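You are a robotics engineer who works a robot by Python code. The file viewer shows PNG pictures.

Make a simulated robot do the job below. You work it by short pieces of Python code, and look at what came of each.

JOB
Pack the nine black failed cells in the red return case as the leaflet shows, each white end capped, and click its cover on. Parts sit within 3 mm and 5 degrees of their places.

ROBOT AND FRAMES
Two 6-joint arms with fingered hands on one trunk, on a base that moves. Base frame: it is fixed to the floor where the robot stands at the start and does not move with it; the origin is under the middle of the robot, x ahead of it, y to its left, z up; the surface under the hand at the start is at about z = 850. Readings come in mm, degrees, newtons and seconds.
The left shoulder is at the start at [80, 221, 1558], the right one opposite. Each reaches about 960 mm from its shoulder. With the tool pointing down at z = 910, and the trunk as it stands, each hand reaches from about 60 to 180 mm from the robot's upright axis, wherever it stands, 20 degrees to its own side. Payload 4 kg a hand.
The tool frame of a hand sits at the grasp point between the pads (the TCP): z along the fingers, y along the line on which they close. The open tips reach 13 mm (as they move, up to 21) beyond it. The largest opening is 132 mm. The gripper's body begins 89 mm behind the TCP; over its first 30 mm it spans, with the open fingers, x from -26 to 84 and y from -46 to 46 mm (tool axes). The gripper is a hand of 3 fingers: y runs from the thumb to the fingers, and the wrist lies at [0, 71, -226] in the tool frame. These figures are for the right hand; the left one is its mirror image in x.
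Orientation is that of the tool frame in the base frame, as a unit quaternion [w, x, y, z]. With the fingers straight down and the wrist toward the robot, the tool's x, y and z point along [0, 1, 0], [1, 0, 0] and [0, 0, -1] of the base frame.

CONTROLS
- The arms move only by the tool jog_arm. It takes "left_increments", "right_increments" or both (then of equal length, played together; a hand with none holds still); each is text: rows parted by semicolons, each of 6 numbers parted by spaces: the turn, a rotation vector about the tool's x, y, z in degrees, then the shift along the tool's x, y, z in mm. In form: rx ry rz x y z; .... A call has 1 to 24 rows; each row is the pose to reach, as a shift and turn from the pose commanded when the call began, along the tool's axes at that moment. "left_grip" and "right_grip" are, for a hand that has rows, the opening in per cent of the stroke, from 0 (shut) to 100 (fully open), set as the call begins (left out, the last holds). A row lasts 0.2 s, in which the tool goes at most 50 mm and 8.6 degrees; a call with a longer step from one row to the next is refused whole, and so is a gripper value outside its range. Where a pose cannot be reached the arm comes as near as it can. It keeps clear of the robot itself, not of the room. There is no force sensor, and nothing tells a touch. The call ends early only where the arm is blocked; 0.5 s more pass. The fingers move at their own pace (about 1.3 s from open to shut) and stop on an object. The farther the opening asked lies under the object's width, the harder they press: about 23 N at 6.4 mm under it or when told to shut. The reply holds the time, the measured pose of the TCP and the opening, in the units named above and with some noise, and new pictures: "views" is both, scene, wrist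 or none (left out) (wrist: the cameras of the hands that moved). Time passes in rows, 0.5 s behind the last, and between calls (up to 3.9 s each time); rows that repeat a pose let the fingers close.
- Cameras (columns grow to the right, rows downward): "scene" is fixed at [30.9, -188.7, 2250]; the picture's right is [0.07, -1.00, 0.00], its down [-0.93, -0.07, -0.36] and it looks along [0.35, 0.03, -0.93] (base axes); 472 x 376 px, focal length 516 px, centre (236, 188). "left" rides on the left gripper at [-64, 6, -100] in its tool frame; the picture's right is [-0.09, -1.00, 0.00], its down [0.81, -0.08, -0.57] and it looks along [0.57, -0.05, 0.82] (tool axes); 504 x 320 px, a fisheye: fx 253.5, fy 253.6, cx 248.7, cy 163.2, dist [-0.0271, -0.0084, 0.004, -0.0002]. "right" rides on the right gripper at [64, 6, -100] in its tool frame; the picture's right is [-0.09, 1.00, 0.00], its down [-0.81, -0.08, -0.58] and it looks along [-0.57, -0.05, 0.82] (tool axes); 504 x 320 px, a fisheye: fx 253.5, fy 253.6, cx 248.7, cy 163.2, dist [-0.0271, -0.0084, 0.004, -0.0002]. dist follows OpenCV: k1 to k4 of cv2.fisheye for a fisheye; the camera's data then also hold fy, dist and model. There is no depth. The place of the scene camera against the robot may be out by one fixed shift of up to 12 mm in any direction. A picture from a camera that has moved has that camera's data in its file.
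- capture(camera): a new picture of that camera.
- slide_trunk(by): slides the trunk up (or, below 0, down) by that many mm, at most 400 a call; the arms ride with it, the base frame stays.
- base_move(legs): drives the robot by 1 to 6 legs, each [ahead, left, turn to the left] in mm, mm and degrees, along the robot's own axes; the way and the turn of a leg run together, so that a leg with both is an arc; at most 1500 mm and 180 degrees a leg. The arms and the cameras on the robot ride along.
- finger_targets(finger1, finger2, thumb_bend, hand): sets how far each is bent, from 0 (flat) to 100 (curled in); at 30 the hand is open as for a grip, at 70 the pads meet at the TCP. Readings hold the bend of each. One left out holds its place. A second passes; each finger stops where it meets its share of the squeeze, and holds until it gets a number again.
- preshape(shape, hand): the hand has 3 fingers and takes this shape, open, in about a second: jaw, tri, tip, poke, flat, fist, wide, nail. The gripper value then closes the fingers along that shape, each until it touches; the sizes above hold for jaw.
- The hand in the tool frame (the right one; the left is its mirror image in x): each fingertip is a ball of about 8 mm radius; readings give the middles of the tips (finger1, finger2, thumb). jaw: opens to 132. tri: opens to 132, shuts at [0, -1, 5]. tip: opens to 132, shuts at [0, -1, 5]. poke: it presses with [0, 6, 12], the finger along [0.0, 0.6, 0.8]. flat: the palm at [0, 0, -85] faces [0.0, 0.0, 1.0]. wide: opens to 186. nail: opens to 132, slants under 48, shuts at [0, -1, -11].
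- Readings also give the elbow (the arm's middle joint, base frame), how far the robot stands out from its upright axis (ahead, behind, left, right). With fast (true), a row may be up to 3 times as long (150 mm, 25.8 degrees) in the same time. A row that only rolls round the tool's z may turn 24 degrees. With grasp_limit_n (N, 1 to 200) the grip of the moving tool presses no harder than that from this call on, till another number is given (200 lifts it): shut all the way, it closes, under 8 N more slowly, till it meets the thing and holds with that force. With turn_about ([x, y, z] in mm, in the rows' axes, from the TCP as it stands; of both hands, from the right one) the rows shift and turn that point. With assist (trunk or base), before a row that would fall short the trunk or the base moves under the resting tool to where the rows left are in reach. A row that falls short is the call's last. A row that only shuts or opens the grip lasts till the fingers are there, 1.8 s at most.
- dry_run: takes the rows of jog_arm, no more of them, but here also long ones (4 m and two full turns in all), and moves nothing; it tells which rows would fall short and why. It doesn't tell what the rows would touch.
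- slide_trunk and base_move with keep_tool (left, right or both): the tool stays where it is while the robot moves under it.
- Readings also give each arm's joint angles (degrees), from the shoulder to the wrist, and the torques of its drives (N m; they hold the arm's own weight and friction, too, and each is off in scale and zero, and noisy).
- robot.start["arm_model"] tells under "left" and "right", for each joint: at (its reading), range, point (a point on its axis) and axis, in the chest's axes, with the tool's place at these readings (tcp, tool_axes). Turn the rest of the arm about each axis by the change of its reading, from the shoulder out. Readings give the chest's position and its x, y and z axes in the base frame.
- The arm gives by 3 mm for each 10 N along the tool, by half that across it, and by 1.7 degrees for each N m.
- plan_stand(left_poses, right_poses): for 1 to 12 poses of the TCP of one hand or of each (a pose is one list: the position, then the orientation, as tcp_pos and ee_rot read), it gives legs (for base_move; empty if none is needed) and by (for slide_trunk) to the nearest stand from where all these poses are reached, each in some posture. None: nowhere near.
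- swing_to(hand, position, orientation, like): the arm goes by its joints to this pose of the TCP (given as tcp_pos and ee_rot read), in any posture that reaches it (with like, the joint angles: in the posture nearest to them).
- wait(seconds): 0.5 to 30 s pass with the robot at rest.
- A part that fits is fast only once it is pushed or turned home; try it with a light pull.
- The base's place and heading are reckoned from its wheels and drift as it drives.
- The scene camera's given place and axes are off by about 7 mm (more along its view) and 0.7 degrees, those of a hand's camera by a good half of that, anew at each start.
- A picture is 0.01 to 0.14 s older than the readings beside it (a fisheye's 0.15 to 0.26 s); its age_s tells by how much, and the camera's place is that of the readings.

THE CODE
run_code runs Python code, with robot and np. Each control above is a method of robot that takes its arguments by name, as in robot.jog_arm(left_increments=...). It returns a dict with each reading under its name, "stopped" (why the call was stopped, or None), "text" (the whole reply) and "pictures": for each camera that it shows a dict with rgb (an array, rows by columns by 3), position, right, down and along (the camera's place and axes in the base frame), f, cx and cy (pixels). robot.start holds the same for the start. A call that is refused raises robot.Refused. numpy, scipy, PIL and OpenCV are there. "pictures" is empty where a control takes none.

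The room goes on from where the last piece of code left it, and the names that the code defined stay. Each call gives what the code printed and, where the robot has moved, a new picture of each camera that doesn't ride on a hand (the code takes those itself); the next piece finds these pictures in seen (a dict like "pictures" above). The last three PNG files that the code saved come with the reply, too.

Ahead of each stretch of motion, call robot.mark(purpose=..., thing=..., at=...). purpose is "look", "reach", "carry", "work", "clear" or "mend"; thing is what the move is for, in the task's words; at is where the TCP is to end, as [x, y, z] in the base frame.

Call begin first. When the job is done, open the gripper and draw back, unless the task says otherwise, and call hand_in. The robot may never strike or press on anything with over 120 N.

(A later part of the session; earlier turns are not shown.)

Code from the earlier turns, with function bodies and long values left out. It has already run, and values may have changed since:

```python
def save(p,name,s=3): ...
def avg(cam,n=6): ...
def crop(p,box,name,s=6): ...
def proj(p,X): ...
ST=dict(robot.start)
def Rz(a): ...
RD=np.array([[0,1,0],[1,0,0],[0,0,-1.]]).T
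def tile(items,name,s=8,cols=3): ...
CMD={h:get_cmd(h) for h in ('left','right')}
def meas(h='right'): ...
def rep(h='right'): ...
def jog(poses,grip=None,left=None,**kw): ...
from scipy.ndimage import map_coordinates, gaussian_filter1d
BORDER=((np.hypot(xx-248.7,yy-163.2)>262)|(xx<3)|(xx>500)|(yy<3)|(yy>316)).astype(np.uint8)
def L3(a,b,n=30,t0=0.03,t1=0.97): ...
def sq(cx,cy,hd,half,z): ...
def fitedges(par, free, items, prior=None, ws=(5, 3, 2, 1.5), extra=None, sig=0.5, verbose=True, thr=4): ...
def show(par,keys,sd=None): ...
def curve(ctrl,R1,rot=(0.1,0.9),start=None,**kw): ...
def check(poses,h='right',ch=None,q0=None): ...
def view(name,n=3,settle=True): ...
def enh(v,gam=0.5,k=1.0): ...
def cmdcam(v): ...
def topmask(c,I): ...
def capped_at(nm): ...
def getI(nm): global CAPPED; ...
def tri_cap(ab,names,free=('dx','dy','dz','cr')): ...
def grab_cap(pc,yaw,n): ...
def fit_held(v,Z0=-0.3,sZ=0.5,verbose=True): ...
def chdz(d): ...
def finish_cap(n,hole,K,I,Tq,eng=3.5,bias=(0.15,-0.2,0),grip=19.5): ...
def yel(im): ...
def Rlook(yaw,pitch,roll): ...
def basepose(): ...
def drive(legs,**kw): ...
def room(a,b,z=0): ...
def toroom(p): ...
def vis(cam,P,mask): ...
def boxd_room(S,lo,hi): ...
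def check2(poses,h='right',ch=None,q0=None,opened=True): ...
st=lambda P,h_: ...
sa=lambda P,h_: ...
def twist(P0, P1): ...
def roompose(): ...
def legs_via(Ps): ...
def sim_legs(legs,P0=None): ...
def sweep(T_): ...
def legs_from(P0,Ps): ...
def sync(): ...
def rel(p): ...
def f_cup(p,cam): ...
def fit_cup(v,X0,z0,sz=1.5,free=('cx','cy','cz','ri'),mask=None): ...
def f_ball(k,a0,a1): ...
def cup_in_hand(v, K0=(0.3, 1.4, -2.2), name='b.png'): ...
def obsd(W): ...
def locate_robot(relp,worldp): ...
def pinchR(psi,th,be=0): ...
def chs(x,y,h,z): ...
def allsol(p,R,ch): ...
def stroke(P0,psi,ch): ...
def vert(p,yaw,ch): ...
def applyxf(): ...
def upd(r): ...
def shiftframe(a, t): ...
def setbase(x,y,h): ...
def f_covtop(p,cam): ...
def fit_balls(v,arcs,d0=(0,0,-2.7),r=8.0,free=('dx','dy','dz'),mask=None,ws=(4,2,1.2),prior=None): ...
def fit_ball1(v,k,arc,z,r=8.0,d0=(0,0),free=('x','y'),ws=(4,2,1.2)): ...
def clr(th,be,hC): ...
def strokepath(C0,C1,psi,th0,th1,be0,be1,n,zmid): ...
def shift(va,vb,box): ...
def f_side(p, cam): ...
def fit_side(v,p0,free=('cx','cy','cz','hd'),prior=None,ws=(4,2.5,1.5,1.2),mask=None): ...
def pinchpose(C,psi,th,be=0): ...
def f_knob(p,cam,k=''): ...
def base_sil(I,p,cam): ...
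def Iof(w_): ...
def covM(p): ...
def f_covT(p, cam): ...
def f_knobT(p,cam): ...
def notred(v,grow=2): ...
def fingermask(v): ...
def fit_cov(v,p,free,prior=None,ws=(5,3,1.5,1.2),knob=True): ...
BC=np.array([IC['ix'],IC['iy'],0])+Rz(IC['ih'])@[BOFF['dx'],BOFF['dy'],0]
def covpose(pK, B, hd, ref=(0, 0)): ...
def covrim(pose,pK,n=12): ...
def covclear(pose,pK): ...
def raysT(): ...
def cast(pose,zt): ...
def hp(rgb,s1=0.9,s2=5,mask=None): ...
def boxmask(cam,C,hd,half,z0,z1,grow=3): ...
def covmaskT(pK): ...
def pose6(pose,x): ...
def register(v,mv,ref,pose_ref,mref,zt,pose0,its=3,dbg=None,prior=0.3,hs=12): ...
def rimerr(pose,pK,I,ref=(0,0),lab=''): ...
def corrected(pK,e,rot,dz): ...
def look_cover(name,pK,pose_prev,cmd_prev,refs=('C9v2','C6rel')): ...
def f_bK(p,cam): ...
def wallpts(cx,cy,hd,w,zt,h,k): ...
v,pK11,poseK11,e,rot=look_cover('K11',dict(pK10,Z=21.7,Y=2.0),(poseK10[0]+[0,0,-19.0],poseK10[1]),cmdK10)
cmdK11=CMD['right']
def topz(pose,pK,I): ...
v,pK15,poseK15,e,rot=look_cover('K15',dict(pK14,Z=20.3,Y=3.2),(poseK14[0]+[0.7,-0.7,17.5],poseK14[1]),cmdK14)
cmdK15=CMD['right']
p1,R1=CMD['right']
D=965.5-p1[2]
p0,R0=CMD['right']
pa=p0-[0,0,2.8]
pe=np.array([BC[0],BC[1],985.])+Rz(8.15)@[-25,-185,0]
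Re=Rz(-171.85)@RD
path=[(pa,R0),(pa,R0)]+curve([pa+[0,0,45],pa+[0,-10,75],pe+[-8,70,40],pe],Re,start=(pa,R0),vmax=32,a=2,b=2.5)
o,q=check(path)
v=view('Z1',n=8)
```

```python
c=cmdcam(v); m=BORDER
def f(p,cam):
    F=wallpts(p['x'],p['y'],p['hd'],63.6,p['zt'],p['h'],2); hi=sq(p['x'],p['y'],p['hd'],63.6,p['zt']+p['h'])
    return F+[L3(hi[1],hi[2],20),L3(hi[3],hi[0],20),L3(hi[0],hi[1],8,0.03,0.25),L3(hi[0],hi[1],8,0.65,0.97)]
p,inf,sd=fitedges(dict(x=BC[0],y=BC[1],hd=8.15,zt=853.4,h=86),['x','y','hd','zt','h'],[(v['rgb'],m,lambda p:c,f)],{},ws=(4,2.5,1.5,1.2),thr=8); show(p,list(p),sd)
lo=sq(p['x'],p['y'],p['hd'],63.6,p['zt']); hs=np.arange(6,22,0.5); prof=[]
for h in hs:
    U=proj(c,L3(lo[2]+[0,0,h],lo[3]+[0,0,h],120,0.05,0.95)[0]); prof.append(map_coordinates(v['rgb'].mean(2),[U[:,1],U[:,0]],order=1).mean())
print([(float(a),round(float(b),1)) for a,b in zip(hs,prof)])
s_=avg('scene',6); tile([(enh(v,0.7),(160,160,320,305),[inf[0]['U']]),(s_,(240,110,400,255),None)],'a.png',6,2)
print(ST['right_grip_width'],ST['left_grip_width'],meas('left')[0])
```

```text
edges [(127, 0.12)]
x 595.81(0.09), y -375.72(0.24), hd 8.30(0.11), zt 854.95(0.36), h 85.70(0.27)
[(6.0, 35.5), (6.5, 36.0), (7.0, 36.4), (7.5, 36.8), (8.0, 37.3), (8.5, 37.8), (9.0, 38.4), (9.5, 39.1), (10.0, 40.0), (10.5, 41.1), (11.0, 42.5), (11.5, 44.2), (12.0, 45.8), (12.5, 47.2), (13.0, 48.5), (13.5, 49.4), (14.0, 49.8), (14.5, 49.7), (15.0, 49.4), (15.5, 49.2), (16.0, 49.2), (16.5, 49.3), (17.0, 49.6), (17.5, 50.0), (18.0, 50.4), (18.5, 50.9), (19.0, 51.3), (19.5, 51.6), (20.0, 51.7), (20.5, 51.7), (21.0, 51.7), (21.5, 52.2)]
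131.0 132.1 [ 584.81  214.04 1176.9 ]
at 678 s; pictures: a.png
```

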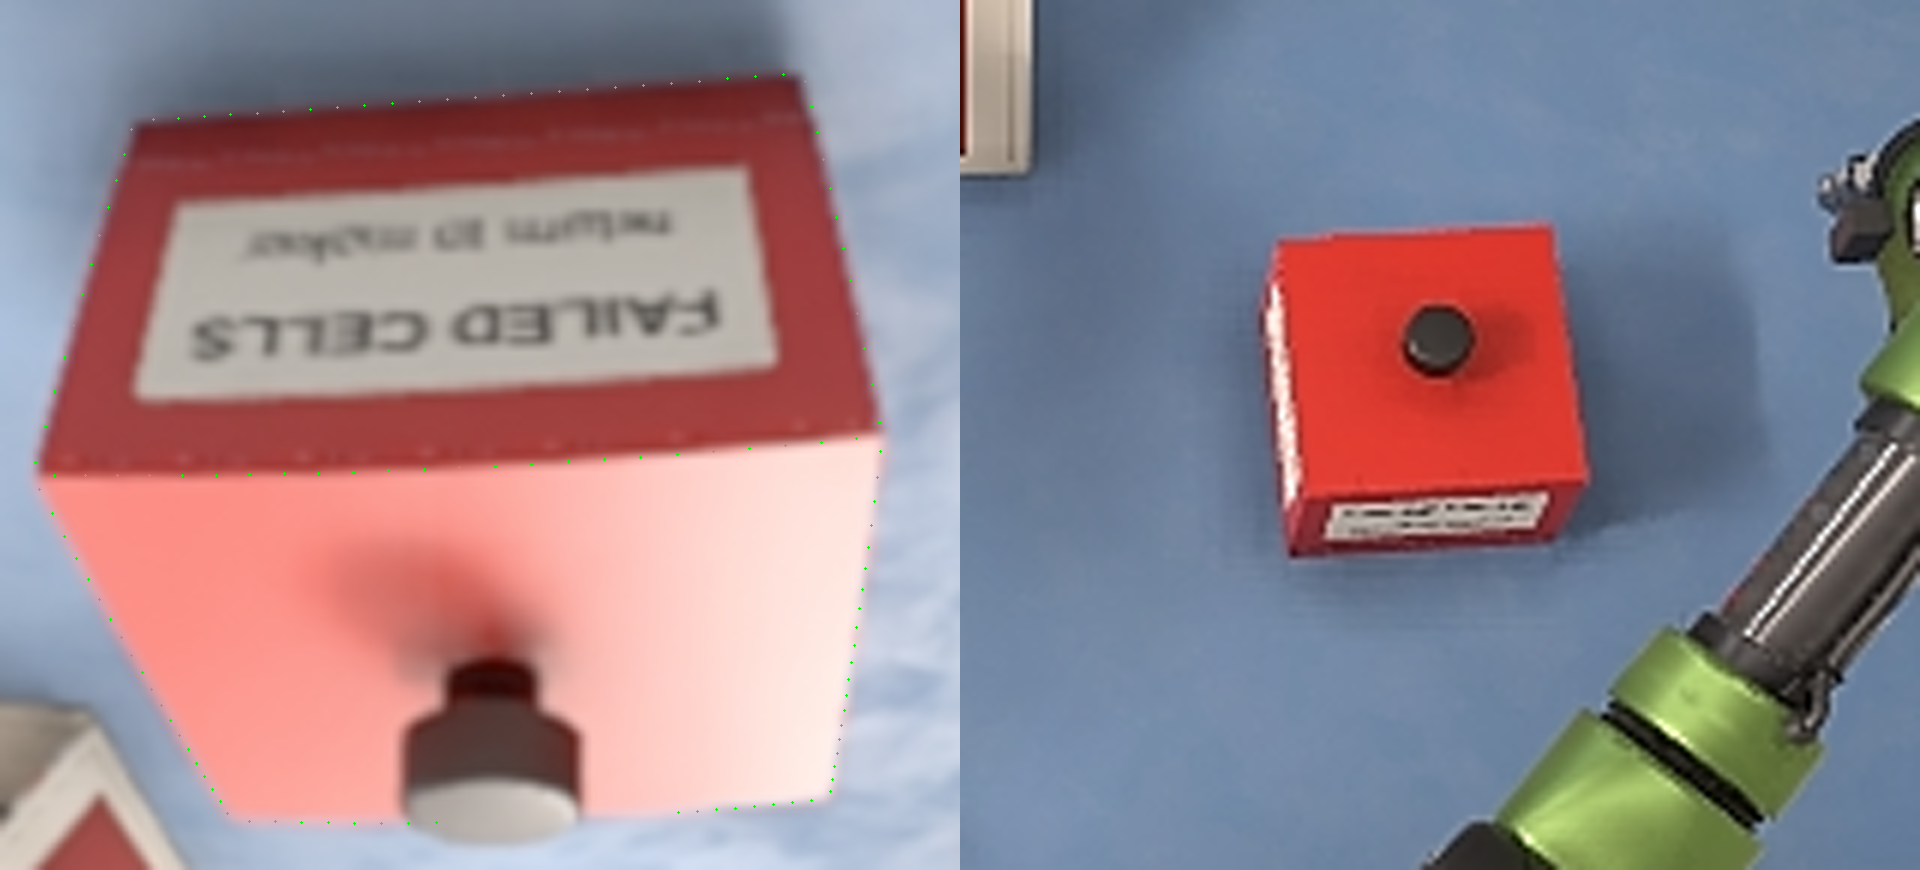

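Request:
hand_in()

```text
Handed in.
```

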